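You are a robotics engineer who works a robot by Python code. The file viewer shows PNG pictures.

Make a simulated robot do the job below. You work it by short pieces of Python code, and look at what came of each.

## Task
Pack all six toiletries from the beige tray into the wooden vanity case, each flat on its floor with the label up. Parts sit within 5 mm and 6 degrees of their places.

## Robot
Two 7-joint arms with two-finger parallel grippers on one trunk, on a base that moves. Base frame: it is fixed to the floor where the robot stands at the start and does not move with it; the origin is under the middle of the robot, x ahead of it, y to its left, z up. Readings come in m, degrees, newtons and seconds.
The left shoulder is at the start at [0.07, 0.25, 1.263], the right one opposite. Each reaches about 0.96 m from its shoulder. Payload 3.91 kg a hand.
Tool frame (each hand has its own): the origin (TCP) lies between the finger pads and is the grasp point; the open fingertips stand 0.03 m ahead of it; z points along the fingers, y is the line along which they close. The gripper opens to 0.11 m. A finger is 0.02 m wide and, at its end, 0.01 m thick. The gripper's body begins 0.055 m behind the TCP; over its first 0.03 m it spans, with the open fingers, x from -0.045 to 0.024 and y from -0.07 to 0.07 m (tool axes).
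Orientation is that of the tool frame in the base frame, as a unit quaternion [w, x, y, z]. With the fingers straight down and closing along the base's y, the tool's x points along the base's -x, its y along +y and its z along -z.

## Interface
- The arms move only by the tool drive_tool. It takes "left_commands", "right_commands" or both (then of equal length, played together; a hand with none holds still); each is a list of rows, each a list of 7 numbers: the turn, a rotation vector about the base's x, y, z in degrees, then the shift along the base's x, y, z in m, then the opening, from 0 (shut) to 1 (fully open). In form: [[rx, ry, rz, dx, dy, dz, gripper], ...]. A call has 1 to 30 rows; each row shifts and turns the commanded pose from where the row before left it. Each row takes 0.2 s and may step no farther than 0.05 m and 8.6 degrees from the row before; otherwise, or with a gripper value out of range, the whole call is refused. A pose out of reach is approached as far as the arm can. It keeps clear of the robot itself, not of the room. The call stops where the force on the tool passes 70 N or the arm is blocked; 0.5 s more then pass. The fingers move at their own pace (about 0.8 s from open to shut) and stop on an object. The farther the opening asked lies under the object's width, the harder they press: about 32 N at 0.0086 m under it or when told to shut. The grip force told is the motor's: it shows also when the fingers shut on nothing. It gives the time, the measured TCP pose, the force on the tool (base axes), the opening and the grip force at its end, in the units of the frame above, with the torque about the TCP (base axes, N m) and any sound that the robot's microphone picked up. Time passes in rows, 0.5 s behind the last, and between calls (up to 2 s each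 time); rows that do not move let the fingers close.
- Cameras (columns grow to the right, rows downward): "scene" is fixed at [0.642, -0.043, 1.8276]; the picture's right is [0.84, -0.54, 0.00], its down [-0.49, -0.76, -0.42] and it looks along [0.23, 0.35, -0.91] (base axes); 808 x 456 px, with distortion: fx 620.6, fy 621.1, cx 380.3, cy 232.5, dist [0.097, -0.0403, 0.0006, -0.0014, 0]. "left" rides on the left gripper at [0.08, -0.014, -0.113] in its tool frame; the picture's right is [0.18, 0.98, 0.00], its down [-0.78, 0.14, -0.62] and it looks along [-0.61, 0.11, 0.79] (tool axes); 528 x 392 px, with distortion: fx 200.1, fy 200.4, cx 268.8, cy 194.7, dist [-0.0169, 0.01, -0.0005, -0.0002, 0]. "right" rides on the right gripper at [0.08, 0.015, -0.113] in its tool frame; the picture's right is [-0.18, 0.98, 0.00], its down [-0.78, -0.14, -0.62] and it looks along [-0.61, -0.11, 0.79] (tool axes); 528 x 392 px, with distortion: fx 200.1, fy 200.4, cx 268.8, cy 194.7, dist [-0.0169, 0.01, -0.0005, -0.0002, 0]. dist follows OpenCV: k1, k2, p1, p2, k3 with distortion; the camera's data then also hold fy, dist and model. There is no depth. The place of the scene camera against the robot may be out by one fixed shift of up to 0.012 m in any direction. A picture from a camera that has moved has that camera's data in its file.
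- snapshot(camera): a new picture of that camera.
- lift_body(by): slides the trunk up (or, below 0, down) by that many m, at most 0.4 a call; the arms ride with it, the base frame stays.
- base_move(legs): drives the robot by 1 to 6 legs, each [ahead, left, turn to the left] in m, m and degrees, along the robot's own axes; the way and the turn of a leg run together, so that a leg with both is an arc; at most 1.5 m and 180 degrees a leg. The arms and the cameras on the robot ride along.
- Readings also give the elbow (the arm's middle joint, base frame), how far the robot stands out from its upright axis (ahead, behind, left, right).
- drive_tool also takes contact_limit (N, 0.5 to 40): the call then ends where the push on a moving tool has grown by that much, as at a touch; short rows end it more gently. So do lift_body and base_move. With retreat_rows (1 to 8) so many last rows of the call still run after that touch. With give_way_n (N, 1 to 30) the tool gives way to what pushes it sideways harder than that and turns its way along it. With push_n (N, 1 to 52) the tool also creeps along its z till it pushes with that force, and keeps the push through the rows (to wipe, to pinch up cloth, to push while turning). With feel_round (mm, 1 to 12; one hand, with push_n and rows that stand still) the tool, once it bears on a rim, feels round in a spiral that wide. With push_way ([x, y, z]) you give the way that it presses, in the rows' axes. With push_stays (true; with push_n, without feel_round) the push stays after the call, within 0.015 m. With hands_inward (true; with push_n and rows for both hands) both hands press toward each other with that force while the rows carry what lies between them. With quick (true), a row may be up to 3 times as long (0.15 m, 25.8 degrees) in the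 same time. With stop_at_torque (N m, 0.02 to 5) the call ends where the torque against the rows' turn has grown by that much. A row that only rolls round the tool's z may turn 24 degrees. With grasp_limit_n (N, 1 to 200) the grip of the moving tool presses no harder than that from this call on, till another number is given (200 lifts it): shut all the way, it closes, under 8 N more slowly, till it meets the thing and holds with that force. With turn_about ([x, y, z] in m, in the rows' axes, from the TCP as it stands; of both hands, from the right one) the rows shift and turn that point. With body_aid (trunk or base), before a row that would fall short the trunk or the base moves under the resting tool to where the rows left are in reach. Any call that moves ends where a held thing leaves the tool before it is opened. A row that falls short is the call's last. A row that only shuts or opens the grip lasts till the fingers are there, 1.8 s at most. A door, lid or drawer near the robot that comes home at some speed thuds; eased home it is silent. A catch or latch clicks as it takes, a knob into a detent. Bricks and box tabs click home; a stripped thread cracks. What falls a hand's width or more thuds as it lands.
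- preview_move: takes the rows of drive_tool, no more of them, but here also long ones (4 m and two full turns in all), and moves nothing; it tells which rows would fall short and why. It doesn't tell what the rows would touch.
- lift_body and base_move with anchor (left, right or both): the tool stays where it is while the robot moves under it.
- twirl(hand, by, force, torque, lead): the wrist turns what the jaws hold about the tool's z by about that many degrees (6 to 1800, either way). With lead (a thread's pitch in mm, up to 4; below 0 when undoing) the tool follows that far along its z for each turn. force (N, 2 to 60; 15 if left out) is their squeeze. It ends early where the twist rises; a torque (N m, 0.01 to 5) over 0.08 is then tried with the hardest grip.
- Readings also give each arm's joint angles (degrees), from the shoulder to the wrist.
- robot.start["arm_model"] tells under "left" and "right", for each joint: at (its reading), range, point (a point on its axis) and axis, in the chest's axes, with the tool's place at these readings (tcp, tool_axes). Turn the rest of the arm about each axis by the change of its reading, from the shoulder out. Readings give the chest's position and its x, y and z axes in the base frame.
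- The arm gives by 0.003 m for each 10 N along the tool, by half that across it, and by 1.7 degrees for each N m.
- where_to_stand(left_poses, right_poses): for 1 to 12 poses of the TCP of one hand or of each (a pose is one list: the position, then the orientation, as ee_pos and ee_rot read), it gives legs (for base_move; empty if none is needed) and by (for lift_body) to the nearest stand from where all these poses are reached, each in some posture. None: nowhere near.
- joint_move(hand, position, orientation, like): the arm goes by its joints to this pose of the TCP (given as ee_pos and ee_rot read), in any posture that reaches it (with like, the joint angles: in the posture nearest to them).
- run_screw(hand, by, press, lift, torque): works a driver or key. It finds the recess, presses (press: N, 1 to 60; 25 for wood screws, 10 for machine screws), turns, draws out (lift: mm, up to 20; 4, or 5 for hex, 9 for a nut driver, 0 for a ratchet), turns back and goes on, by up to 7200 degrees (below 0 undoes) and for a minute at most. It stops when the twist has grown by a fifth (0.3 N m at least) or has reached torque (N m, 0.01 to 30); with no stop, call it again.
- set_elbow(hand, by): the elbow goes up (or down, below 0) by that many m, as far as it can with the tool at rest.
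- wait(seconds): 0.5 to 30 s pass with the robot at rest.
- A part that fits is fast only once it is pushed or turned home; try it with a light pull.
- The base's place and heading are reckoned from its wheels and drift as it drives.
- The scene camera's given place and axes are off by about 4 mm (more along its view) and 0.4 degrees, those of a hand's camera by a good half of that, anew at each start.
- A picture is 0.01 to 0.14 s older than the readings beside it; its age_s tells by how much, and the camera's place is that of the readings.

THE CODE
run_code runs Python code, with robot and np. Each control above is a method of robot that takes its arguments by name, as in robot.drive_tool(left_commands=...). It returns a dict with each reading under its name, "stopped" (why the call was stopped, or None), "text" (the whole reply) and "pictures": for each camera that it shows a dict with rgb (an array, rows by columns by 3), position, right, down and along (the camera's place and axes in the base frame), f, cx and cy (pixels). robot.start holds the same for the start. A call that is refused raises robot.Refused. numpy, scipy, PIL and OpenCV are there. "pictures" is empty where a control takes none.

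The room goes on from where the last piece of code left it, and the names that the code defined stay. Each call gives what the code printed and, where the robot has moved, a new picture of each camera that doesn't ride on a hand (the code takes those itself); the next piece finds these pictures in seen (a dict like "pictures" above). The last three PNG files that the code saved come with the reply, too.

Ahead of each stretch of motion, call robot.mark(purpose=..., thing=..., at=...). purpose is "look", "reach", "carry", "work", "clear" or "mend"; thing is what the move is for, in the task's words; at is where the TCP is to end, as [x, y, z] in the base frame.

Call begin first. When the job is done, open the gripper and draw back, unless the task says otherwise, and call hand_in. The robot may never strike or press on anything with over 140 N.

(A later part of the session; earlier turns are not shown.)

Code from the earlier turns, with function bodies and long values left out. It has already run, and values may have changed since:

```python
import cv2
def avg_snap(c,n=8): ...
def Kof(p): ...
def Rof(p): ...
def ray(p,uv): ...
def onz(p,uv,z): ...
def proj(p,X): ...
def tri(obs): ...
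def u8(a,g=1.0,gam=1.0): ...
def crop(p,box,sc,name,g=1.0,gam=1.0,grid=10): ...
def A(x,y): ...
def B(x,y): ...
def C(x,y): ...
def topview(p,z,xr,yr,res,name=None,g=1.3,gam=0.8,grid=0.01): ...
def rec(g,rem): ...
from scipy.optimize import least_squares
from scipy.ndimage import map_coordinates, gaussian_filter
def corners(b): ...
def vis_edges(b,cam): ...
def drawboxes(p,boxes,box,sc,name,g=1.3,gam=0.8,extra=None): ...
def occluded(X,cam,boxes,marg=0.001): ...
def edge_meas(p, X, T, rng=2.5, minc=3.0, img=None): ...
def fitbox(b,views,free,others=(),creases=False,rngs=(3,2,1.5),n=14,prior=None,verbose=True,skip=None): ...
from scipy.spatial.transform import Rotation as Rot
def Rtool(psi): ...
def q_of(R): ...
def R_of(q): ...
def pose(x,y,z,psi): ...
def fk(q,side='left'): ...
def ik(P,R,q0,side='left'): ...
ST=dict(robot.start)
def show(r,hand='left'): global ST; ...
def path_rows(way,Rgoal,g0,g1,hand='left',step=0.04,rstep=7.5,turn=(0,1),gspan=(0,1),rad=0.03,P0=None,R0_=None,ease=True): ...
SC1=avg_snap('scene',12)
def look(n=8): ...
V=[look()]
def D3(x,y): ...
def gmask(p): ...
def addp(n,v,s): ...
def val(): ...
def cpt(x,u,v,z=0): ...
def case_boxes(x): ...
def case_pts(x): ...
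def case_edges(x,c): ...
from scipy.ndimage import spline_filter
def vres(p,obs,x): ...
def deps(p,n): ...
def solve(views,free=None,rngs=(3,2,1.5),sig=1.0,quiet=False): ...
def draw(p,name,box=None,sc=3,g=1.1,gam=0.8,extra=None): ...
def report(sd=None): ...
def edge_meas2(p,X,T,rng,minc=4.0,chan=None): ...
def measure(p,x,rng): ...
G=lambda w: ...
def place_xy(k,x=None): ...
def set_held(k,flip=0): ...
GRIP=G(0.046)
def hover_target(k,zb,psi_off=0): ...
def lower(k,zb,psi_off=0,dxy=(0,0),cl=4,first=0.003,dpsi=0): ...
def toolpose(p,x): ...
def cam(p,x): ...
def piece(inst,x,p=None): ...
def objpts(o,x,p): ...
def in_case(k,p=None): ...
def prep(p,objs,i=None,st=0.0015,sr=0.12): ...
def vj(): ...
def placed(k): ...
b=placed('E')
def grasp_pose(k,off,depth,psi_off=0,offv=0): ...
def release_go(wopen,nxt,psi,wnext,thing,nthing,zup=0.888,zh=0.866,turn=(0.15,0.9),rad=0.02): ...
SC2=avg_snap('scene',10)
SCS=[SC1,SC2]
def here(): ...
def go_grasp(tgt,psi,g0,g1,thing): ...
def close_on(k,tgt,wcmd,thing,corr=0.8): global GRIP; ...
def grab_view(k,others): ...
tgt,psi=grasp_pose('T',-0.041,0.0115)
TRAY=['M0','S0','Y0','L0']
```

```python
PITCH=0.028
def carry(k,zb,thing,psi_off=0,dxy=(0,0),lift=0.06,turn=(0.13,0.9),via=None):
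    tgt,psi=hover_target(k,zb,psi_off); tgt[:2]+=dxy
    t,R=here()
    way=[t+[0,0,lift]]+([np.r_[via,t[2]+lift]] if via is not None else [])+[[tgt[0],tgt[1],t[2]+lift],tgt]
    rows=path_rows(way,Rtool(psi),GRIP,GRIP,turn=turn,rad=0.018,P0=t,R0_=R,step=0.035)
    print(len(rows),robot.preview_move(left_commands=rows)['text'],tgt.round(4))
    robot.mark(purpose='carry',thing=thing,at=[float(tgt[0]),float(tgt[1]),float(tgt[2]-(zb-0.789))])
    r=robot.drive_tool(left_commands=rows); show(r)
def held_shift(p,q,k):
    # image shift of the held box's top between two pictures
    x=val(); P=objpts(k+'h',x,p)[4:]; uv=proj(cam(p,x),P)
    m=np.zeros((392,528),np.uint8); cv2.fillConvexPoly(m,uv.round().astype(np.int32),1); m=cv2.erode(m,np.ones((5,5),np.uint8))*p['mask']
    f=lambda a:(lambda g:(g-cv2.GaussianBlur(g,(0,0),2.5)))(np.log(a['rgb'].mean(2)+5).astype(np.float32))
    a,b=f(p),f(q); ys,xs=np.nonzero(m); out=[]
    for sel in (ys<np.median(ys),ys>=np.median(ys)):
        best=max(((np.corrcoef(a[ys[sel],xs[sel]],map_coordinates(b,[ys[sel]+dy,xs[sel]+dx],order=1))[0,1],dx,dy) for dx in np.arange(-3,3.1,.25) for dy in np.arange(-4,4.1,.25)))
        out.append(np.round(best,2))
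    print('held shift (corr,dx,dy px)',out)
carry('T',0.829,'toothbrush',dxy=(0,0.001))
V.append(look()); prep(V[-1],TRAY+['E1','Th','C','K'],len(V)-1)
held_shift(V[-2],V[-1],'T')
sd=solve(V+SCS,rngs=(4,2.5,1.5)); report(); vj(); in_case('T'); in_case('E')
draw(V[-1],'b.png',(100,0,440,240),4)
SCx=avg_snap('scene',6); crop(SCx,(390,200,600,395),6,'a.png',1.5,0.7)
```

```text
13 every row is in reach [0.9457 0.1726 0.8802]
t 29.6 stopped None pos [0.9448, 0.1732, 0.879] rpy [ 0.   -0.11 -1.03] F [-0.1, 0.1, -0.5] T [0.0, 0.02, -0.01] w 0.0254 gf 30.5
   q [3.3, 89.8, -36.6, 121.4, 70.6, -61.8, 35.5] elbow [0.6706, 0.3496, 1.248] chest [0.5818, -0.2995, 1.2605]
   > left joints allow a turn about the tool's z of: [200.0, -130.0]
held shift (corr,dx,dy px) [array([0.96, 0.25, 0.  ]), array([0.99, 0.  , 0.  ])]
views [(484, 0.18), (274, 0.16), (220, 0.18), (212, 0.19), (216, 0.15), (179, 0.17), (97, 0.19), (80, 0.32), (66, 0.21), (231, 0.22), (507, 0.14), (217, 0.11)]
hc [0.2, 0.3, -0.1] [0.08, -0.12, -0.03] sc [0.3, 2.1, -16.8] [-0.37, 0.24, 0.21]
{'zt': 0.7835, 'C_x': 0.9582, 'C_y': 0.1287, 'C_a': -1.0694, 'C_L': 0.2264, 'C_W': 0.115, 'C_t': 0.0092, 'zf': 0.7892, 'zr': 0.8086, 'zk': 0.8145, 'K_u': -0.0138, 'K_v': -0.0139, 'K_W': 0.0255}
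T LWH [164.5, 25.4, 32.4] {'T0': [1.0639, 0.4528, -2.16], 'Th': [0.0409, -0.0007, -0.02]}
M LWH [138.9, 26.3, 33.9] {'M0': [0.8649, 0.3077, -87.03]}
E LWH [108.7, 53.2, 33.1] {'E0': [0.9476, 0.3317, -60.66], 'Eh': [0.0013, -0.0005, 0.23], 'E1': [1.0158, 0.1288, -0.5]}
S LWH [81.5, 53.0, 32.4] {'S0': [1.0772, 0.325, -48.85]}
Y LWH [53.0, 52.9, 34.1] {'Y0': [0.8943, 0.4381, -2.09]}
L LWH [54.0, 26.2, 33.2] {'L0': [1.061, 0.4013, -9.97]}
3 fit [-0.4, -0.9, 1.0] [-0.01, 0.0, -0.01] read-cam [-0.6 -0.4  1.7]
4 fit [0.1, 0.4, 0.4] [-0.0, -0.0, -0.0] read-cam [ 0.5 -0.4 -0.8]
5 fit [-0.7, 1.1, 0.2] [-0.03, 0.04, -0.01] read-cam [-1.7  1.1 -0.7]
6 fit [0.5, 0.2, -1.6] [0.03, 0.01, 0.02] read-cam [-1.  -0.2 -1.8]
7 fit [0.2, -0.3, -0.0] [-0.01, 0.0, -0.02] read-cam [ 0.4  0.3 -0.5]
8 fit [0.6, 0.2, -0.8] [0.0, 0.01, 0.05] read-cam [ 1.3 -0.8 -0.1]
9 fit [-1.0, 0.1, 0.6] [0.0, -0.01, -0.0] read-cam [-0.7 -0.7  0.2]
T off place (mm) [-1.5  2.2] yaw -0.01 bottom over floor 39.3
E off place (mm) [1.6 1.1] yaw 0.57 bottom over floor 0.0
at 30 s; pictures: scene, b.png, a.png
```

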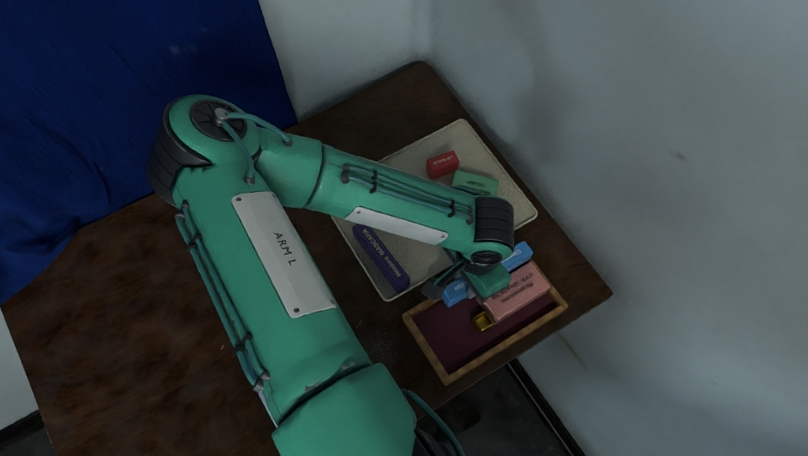

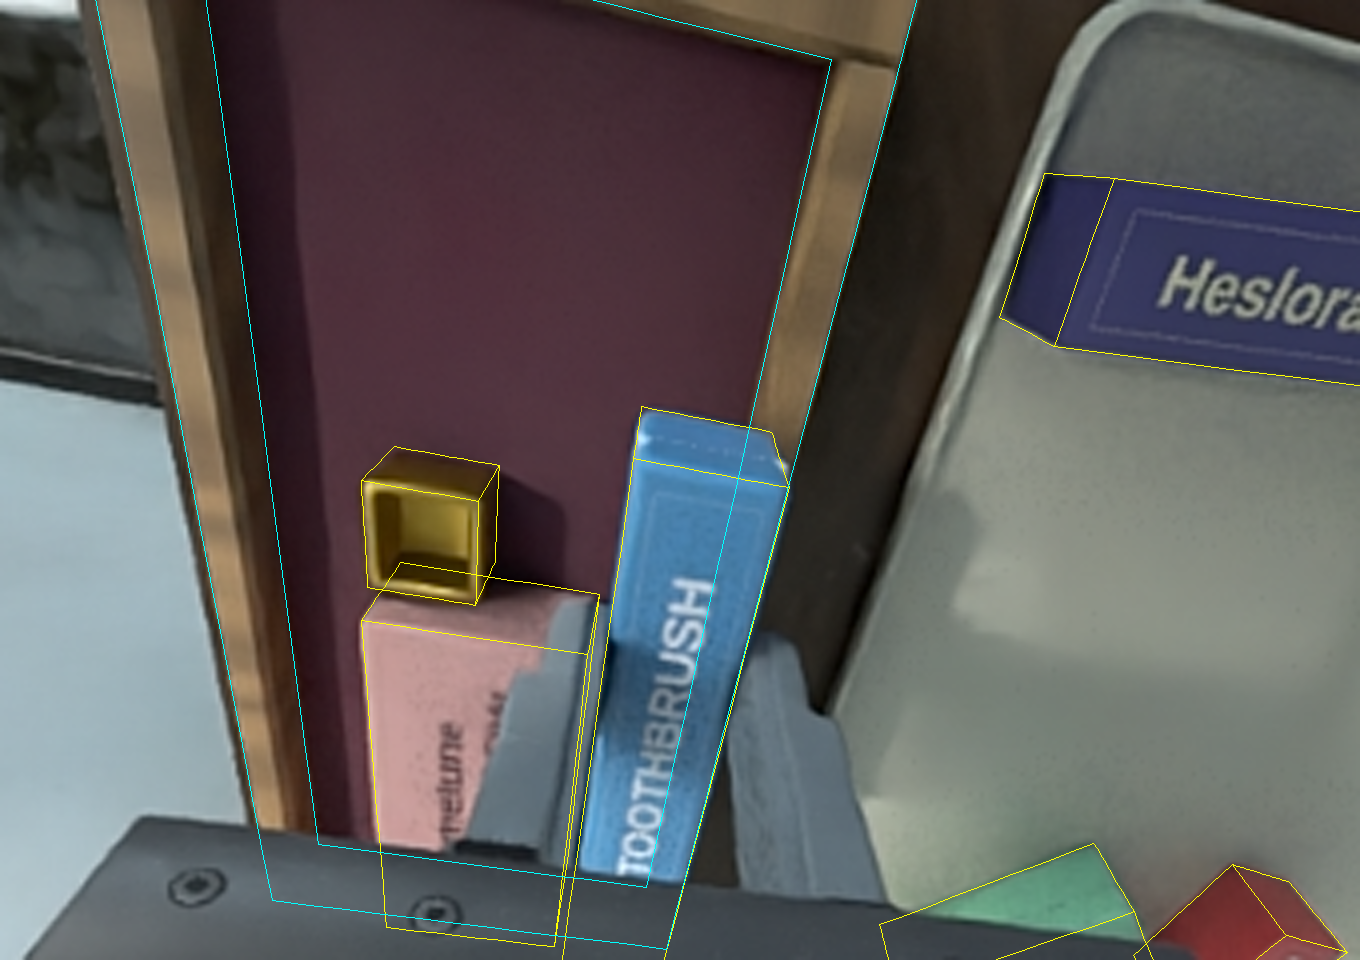

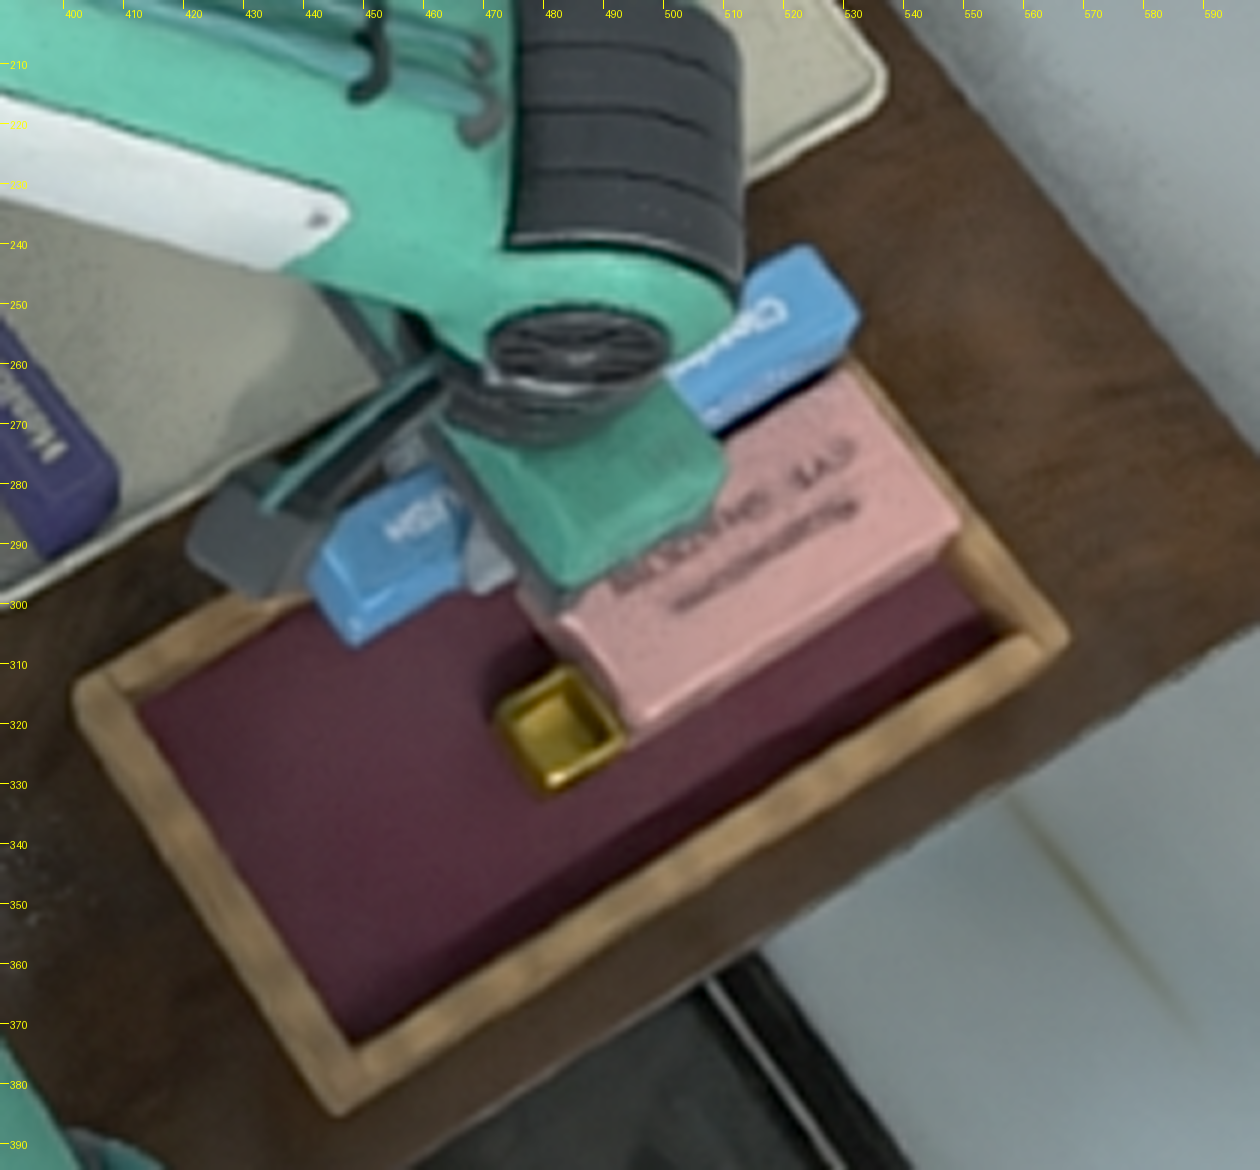

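```python
def lower(k,h,duv=(0,0),dyaw=0,cl=3,first=0.003,gain=1.0):
    """bring the held box to h over the floor; duv, dyaw: wanted offset from its cell"""
    x=val(); d,a,b=in_case(k); t,R=here()
    e=Rot.from_euler('z',x['C_a'],degrees=True).as_matrix()[:2,:2]@(np.array(duv)-d)*gain
    Rc=R@np.diag([-1.,1,-1]); psi=np.degrees(np.arctan2(Rc[1,0],Rc[0,0]))+dyaw-a
    dR=Rtool(psi)@R.T; rv=np.degrees(Rot.from_matrix(dR).as_rotvec())
    c=np.array([b[0],b[1],(b[5]+b[6])/2])-t; sh=dR@c-c
    dz=x['zf']+h-b[5]-sh[2]
    rows=[list(map(float,np.r_[rv,e[0]-sh[0],e[1]-sh[1],-first,GRIP]))]
    n=int(np.ceil((-dz-first)/0.005)); rows+=[[0,0,0,0,0,float((dz+first)/n),GRIP]]*n
    print('first row',np.round(rows[0],4),'dz',round(dz,4))
    r=robot.drive_tool(left_commands=rows,contact_limit=cl); show(r); return r
def check(k,objs,box=(100,0,440,240),sc=4):
    V.append(look()); prep(V[-1],objs,len(V)-1)
    held_shift(V[-2],V[-1],k)
    solve(V+SCS,rngs=(3,2,1.5)); vj(); 
    for o in objs:
        if o[1:] in('1','h'): in_case(o[0])
    draw(V[-1],'b.png',box,sc)
r=lower('T',0.0225,duv=(0.0003,0.0013),dyaw=0.1,cl=2.5)
check('T',TRAY+['E1','Th','C','K'])
```

```text
T off place (mm) [-1.5  2.2] yaw -0.01 bottom over floor 39.3
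first row [ 0.0719  0.211   0.1147  0.0019 -0.0011 -0.003   0.1455] dz -0.0167
t 30.9 stopped None pos [0.9471, 0.1726, 0.863] rpy [ 0.23  0.23 -1.03] F [1.3, -0.6, -0.4] T [0.01, 0.02, 0.02] w 0.0254 gf 31.4
   q [3.2, 86.8, -36.8, 119.7, 68.6, -63.3, 35.2] elbow [0.6713, 0.3461, 1.2297] chest [0.5817, -0.2997, 1.2605]
   > left joints allow a turn about the tool's z of: [200.0, -130.0]
held shift (corr,dx,dy px) [array([0.99, 0.  , 0.  ]), array([0.99, 0.  , 0.  ])]
views [(484, 0.18), (273, 0.17), (219, 0.18), (212, 0.18), (216, 0.16), (179, 0.17), (97, 0.19), (79, 0.29), (66, 0.2), (231, 0.18), (192, 0.19), (506, 0.15), (221, 0.11)]
4 fit [0.4, 0.2, 0.3] [0.0, -0.01, 0.02] read-cam [ 0.5 -0.4 -0.8]
5 fit [-0.5, 0.8, -0.0] [-0.02, 0.03, -0.02] read-cam [-1.7  1.1 -0.7]
6 fit [0.5, 0.1, -1.7] [0.03, 0.01, 0.02] read-cam [-1.  -0.2 -1.8]
7 fit [0.3, -0.4, -0.2] [-0.01, 0.0, -0.02] read-cam [ 0.4  0.3 -0.5]
8 fit [0.6, 0.1, -0.9] [0.01, 0.01, 0.05] read-cam [ 1.3 -0.8 -0.1]
9 fit [-0.9, -0.2, 0.4] [0.01, -0.02, -0.01] read-cam [-0.7 -0.7  0.2]
10 fit [-0.9, 1.8, 1.6] [-0.02, 0.02, -0.0] read-cam [-0.5  1.9  1.2]
E off place (mm) [1.6 1. ] yaw 0.65 bottom over floor 0.0
T off place (mm) [0.4 1.1] yaw -0.16 bottom over floor 23.1
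at 31 s; pictures: scene, b.png
```

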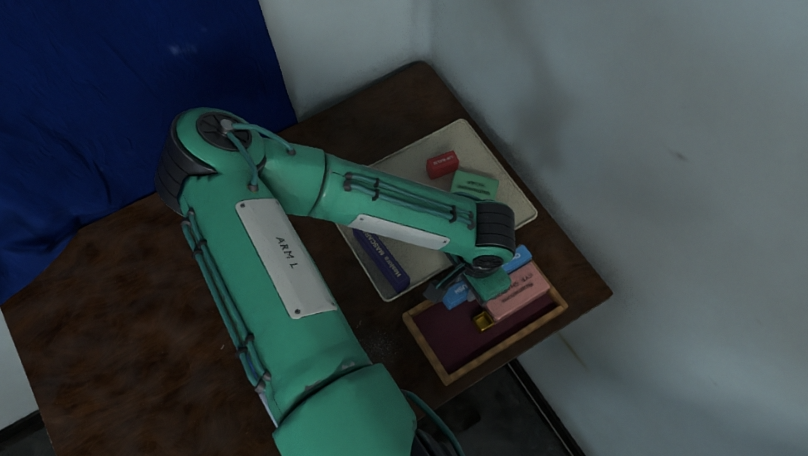

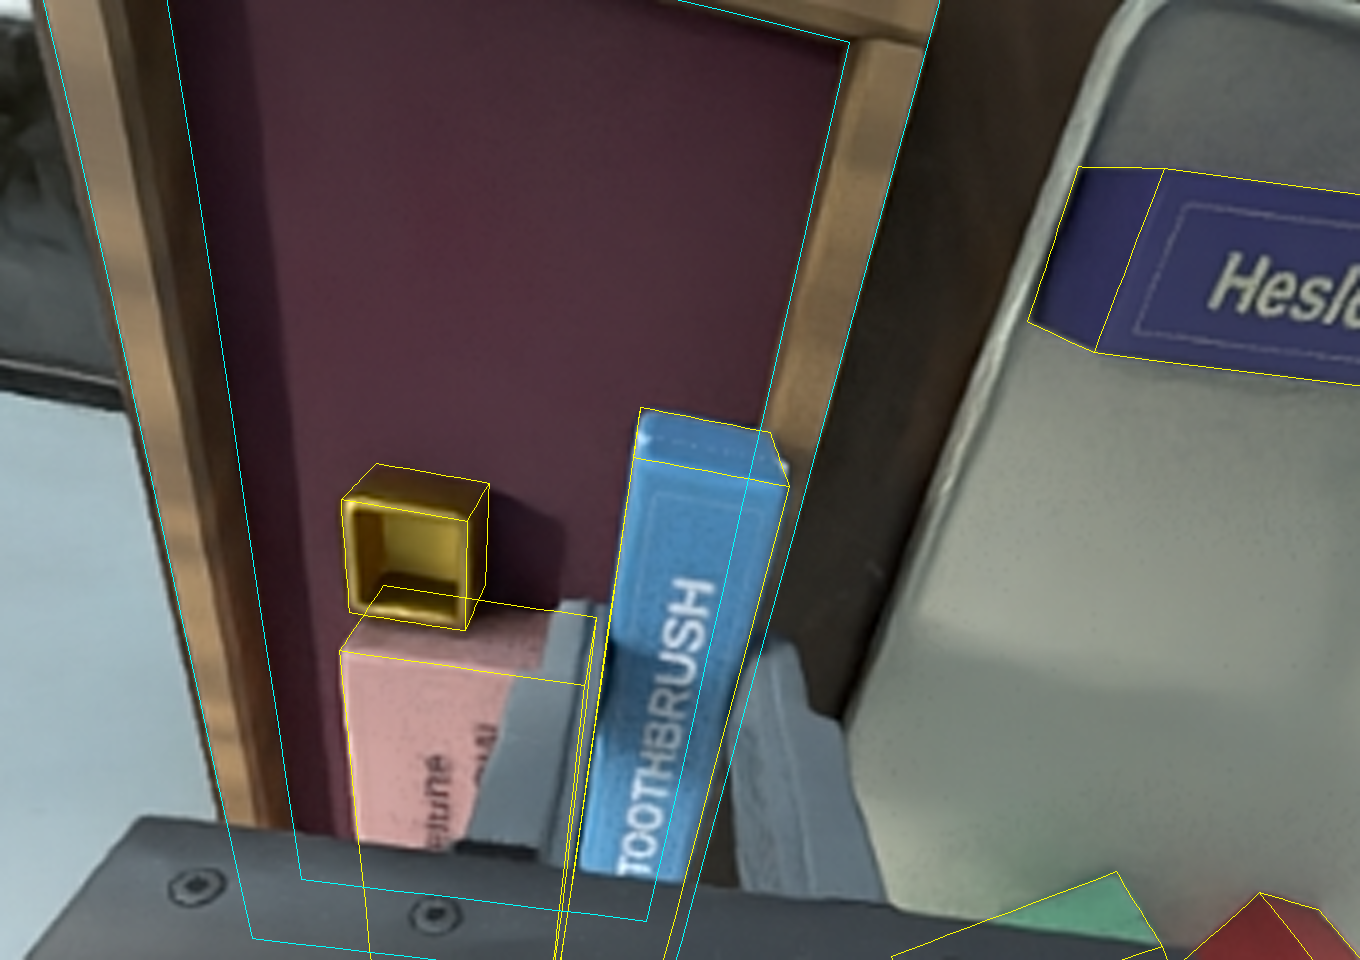

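```python
draw(V[-1],'b.png',(240,0,340,140),10,g=1.3)
x=val()
# cross profiles over the left and right walls at floor and rim height
for p in (V[-1],V[4],V[5]):
    q=cam(p,x)
    for sgn in (1,-1):
        for z,n in ((x['zf'],'floor'),(x['zr'],'rim')):
            vs=np.arange(0.050,0.072,0.001); prof=0
            us=np.arange(-0.09,-0.06,0.003) if p is V[-1] else np.arange(-0.035,-0.01,0.003)
            for u in us:
                uv=proj(q,[cpt(x,u,sgn*v,z) for v in vs]); prof=prof+np.stack([map_coordinates(p['rgb'][...,k],[uv[:,1],uv[:,0]],order=1) for k in range(3)],-1)/len(us)
            print(p['id'],sgn,n,'camv %.3f'%(q['position'][1]-x['C_y']),'G',prof[:,1].round().astype(int))
```

```text
10 1 floor camv 0.032 G [25 24 24 24 24 23 23 33 45 60 77 76 73 71 71 71 70 70 69 69 68 39]
10 1 rim camv 0.032 G [24 24 23 22 29 44 58 78 77 73 72 71 71 71 70 70 68 33 15 16 17 17]
10 -1 floor camv 0.032 G [11 11 10  9  8  8  7  9 16 17 18 18 19 21 22 32 37 36 36 75 89 88]
10 -1 rim camv 0.032 G [18 18 18 20 21 26 37 36 35 78 89 89 90 89 90 89 89 61 56 43 29 31]
4 1 floor camv -0.014 G [29 29 29 29 29 29 27 36 52 56 56 59 60 66 80 81 80 77 75 74 74 74]
4 1 rim camv -0.014 G [36 52 55 57 59 61 77 81 80 77 75 75 74 74 74 74 74 41 19 20 20 21]
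4 -1 floor camv -0.014 G [ 7  7  6  6  5  5  5  9 12 13 18 31 33 36 74 84 84 84 84 85 86 87]
4 -1 rim camv -0.014 G [ 5  5  5 10 12 14 26 33 33 72 85 84 85 85 86 86 87 51 38 41 37 38]
5 1 floor camv -0.011 G [29 29 29 29 29 29 28 36 49 53 55 56 59 61 66 84 84 83 81 73 73 73]
5 1 rim camv -0.011 G [51 53 55 57 60 65 85 84 84 77 73 74 74 74 74 75 77 40 21 22 22 22]
5 -1 floor camv -0.011 G [ 7  7  6  6  5  5  5  5 12 14 15 16 25 28 27 44 82 78 68 69 69 69]
5 -1 rim camv -0.011 G [ 5  4  9 13 15 16 24 25 23 57 70 68 68 69 69 69 70 42 35 36 37 36]
at 31 s; pictures: b.png
```

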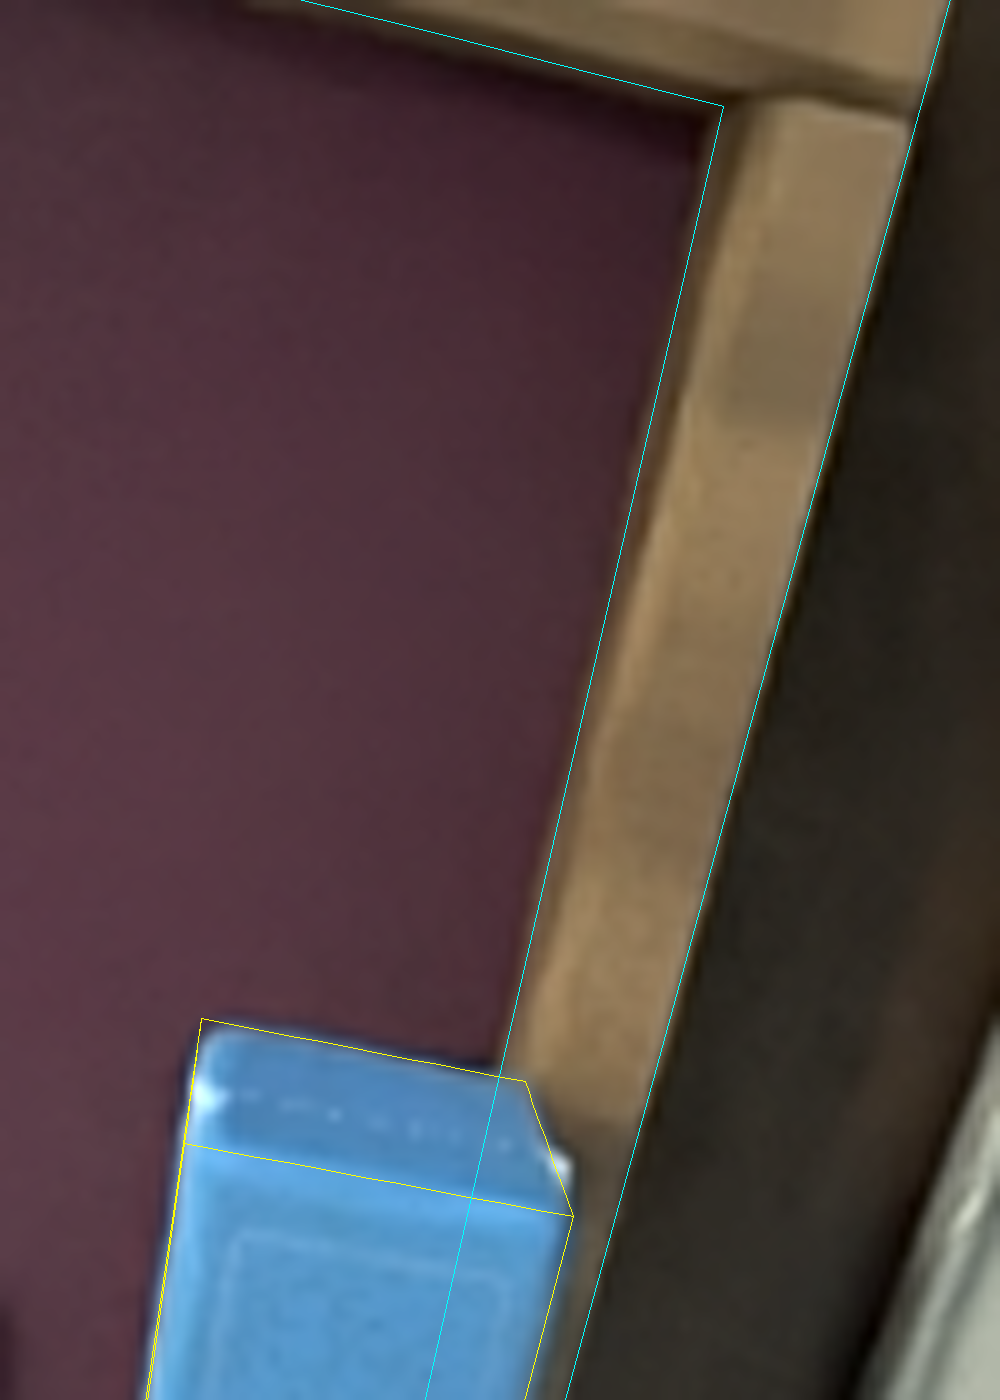

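```python
r=lower('T',-0.002,duv=(0.0002,0.0005),dyaw=0.05,cl=3,first=0.001)
check('T',TRAY+['E1','Th','C','K'])
```

```text
T off place (mm) [0.4 1.1] yaw -0.16 bottom over floor 23.1
first row [-0.2902 -0.3069  0.2072 -0.0004 -0.0006 -0.001   0.1455] dz -0.0254
t 32.2 stopped stopped in row 4 (left hand): the force on the tool changed by as much as was asked; the commanded pose now lies on the row's line, as far along as the tool got pos [0.9478, 0.1729, 0.8571] rpy [-0.23 -0.23 -0.57] F [-0.8, -1.5, -1.4] T [-0.08, 0.0, 0.01] w 0.0254 gf 30.6
   q [2.8, 86.3, -37.1, 119.1, 68.3, -62.3, 35.3] elbow [0.6693, 0.3489, 1.2246] chest [0.582, -0.3, 1.2604]
   > left joints allow a turn about the tool's z of: [200.0, -180.0]
   > stopped in row 4 (left hand): the force on the tool changed by as much as was asked; the commanded pose now lies on the row's line, as far along as the tool got
held shift (corr,dx,dy px) [array([ 0.98,  0.  , -0.25]), array([0.97, 0.  , 0.  ])]
views [(484, 0.17), (273, 0.17), (219, 0.18), (212, 0.19), (216, 0.14), (177, 0.16), (97, 0.19), (79, 0.29), (66, 0.19), (231, 0.17), (189, 0.19), (189, 0.2), (506, 0.15), (219, 0.11)]
5 fit [-0.9, 0.8, 0.0] [-0.01, 0.03, -0.05] read-cam [-1.7  1.1 -0.7]
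6 fit [0.5, 0.1, -1.8] [0.03, 0.01, 0.02] read-cam [-1.  -0.2 -1.8]
7 fit [0.3, -0.4, -0.2] [-0.01, 0.0, -0.02] read-cam [ 0.4  0.3 -0.5]
8 fit [0.6, 0.1, -1.0] [0.01, 0.01, 0.05] read-cam [ 1.3 -0.8 -0.1]
9 fit [-1.0, -0.1, 0.5] [0.01, -0.03, -0.01] read-cam [-0.7 -0.7  0.2]
10 fit [-0.9, 1.9, 1.6] [-0.02, 0.01, 0.01] read-cam [-0.5  1.9  1.2]
11 fit [0.5, -0.3, -0.3] [-0.01, 0.03, 0.01] read-cam [ 1.   0.3 -0.2]
E off place (mm) [1.8 1. ] yaw 0.69 bottom over floor 0.0
T off place (mm) [1.1 1.1] yaw 0.38 bottom over floor 17.0
at 32 s; pictures: scene, b.png
```

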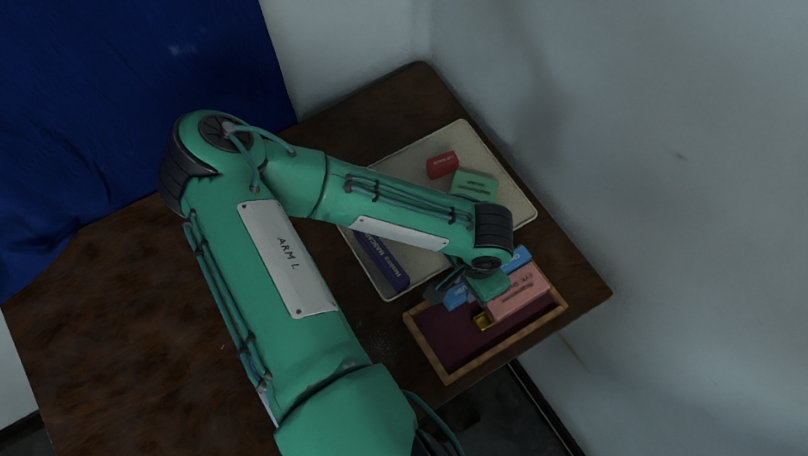

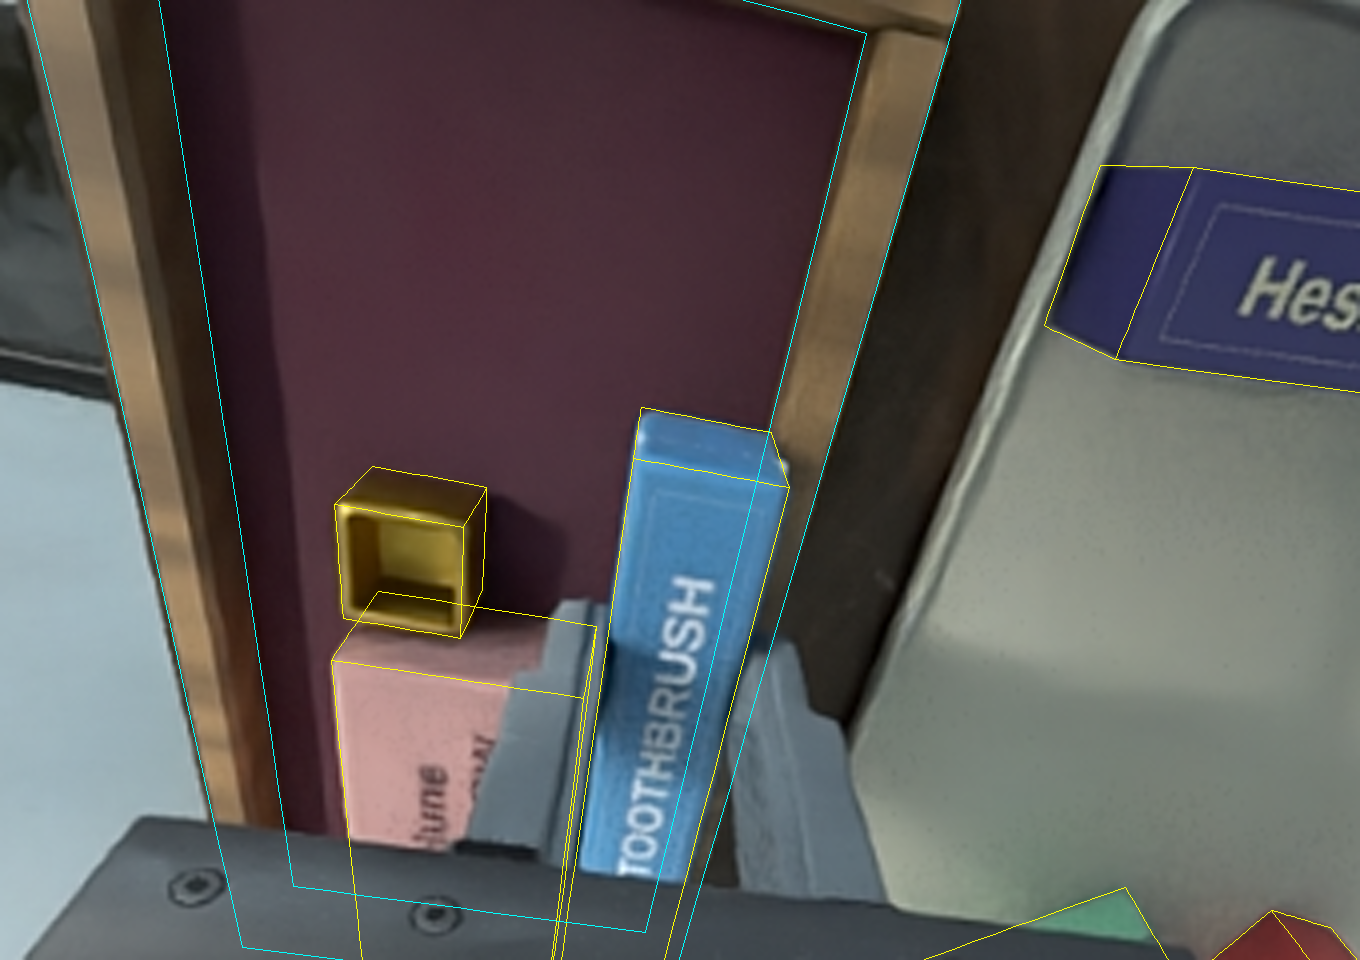

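```python
SCx=avg_snap('scene',10); x=val(); q=cam(SCx,x); P=objpts('Th',x,V[-1]); Pc=case_pts(x)
ex=[(P[a],P[b]) for a,b in vis_edges(piece('Th',x,V[-1]),q['position'])]+[(Pc[a],Pc[b]) for a,b in case_edges(x,q['position'])]
drawboxes(q,[piece('E1',x)],(420,230,580,340),9,'a.png',1.4,0.7,ex)
def held_fine(p,q,k):
    x=val(); P=objpts(k+'h',x,p); uv=proj(cam(p,x),P)
    m=np.zeros((392,528),np.uint8); cv2.fillConvexPoly(m,cv2.convexHull(uv.round().astype(np.int32)),1); m=cv2.erode(m,np.ones((5,5),np.uint8))*p['mask']
    f=lambda a:(lambda g:(cv2.GaussianBlur(g,(0,0),0.7)-cv2.GaussianBlur(g,(0,0),2.5)))(np.log(a['rgb'].mean(2)+5).astype(np.float32))
    a,b=f(p),f(q); ys,xs=np.nonzero(m); e=np.percentile(ys,[0,33,66,100]); out=[]
    for lo,hi in zip(e,e[1:]):
        sel=(ys>=lo)&(ys<=hi); A_=a[ys[sel],xs[sel]]
        o=least_squares(lambda d:d[2]*map_coordinates(b,[ys[sel]+d[1],xs[sel]+d[0]],order=3)-A_,[0.05,0.05,1],loss='soft_l1',f_scale=0.02,diff_step=None,x_scale=1,jac='3-point')
        out.append(o.x[:2].round(2))
    print(out)
for p in V[-4:]: p['rgb']=p['rgb'].astype(float)
def held_fine(p,q,k):
    x=val(); P=objpts(k+'h',x,p); uv=proj(cam(p,x),P)
    m=np.zeros((392,528),np.uint8); cv2.fillConvexPoly(m,cv2.convexHull(uv.round().astype(np.int32)),1); m=cv2.erode(m,np.ones((5,5),np.uint8))*p['mask']
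    f=lambda a:(lambda g:(cv2.GaussianBlur(g,(0,0),0.7)-cv2.GaussianBlur(g,(0,0),2.5)))(np.log(a['rgb'].mean(2)+5))
    a,b=f(p),spline_filter(f(q)); ys,xs=np.nonzero(m); e=np.percentile(ys,[0,33,66,100]); out=[]
    for lo,hi in zip(e,e[1:]):
        sel=(ys>=lo)&(ys<=hi); A_=a[ys[sel],xs[sel]]
        o=least_squares(lambda d:d[2]*map_coordinates(b,[ys[sel]+d[1],xs[sel]+d[0]],order=3,prefilter=False)-A_,[0.05,0.05,1],loss='soft_l1',f_scale=0.02)
        out.append(o.x[:2].round(2))
    print('held shift px',out)
held_fine(V[-3],V[-2],'T'); held_fine(V[-2],V[-1],'T')
```

```text
held shift px [array([0.08, 0.05]), array([-0.01, -0.  ]), array([-0., -0.])]
held shift px [array([-0.16, -0.2 ]), array([ 0.01, -0.3 ]), array([ 0.  , -0.01])]
at 32 s; pictures: a.png
```

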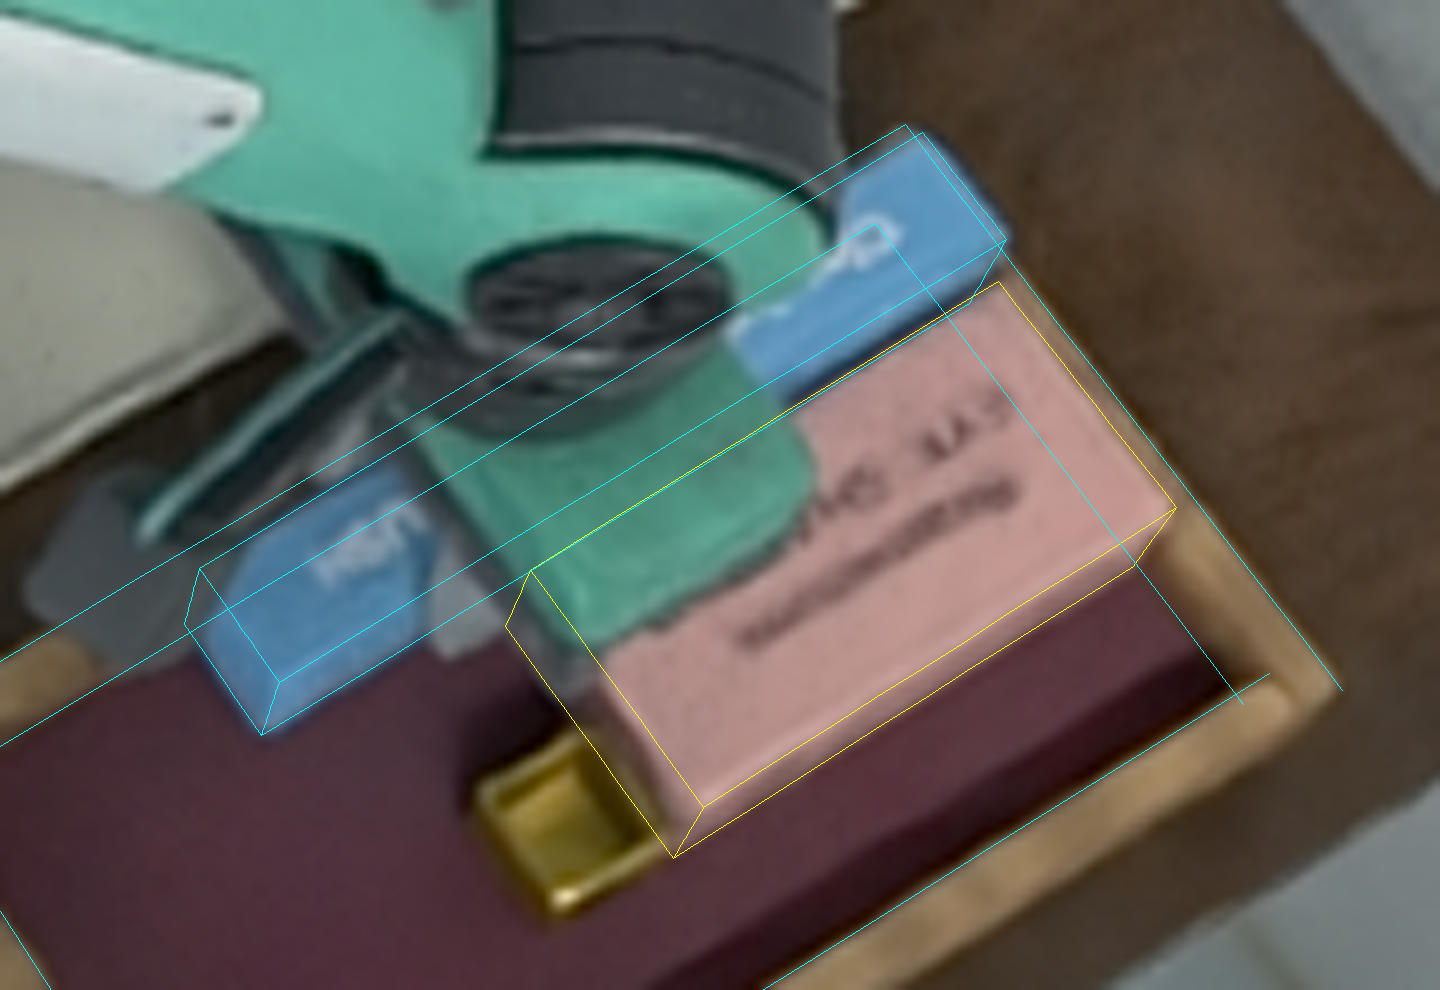

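```python
r=lower('T',-0.002,duv=(-0.0004,0.0001),dyaw=-0.05,cl=3.5,first=0.0)
check('T',TRAY+['E1','Th','C','K']); held_fine(V[-2],V[-1],'T')
def scene_held(k,placed_,name='a.png'):
    SCx=avg_snap('scene',10); x=val(); q=cam(SCx,x); P=objpts(k+'h',x,V[-1]); Pc=case_pts(x)
    ex=[(P[a],P[b]) for a,b in vis_edges(piece(k+'h',x,V[-1]),q['position'])]
    drawboxes(q,[piece(o,x) for o in placed_],(395,230,580,390),7,name,1.4,0.7,ex)
scene_held('T',['E1'])
```

```text
T off place (mm) [1.1 1.1] yaw 0.38 bottom over floor 17.0
first row [ 0.0917 -0.0321 -0.4329 -0.0015 -0.0007 -0.      0.1455] dz -0.019
t 33.8 stopped stopped in row 5 (left hand): the force on the tool changed by as much as was asked; the commanded pose now lies on the row's line, as far along as the tool got pos [0.9449, 0.1713, 0.8435] rpy [ 0.12 -0.34 -1.03] F [0.2, 0.9, -0.9] T [0.04, -0.02, 0.0] w 0.0254 gf 30.1
   q [2.3, 84.9, -37.7, 118.5, 66.0, -62.0, 35.5] elbow [0.6694, 0.3476, 1.2144] chest [0.5817, -0.2996, 1.2604]
   > left joints allow a turn about the tool's z of: [200.0, -180.0]
   > stopped in row 5 (left hand): the force on the tool changed by as much as was asked; the commanded pose now lies on the row's line, as far along as the tool got
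held shift (corr,dx,dy px) [array([0.98, 0.  , 0.25]), array([0.98, 0.  , 0.  ])]
views [(484, 0.19), (272, 0.18), (220, 0.17), (212, 0.19), (214, 0.14), (175, 0.14), (97, 0.18), (78, 0.3), (66, 0.2), (230, 0.17), (189, 0.19), (195, 0.19), (175, 0.17), (510, 0.15), (219, 0.12)]
6 fit [0.5, 0.1, -1.8] [0.03, 0.01, 0.02] read-cam [-1.  -0.2 -1.8]
7 fit [0.3, -0.4, -0.2] [-0.01, 0.0, -0.02] read-cam [ 0.4  0.3 -0.5]
8 fit [0.6, 0.1, -0.9] [0.01, 0.01, 0.05] read-cam [ 1.3 -0.8 -0.1]
9 fit [-0.9, -0.1, 0.5] [-0.0, -0.03, 0.01] read-cam [-0.7 -0.7  0.2]
10 fit [-0.8, 1.9, 1.6] [-0.03, 0.01, 0.03] read-cam [-0.5  1.9  1.2]
11 fit [0.6, -0.3, -0.3] [-0.01, 0.03, 0.03] read-cam [ 1.   0.3 -0.2]
12 fit [-0.5, 0.2, 0.4] [0.02, 0.0, -0.07] read-cam [-1.1  0.2 -0.5]
E off place (mm) [2. 1.] yaw 0.71 bottom over floor 0.0
T off place (mm) [-0.7 -0.1] yaw -0.02 bottom over floor 4.9
held shift px [array([-0.06,  0.17]), array([-0.02,  0.28]), array([0.02, 0.07])]
at 34 s; pictures: scene, b.png, a.png
```

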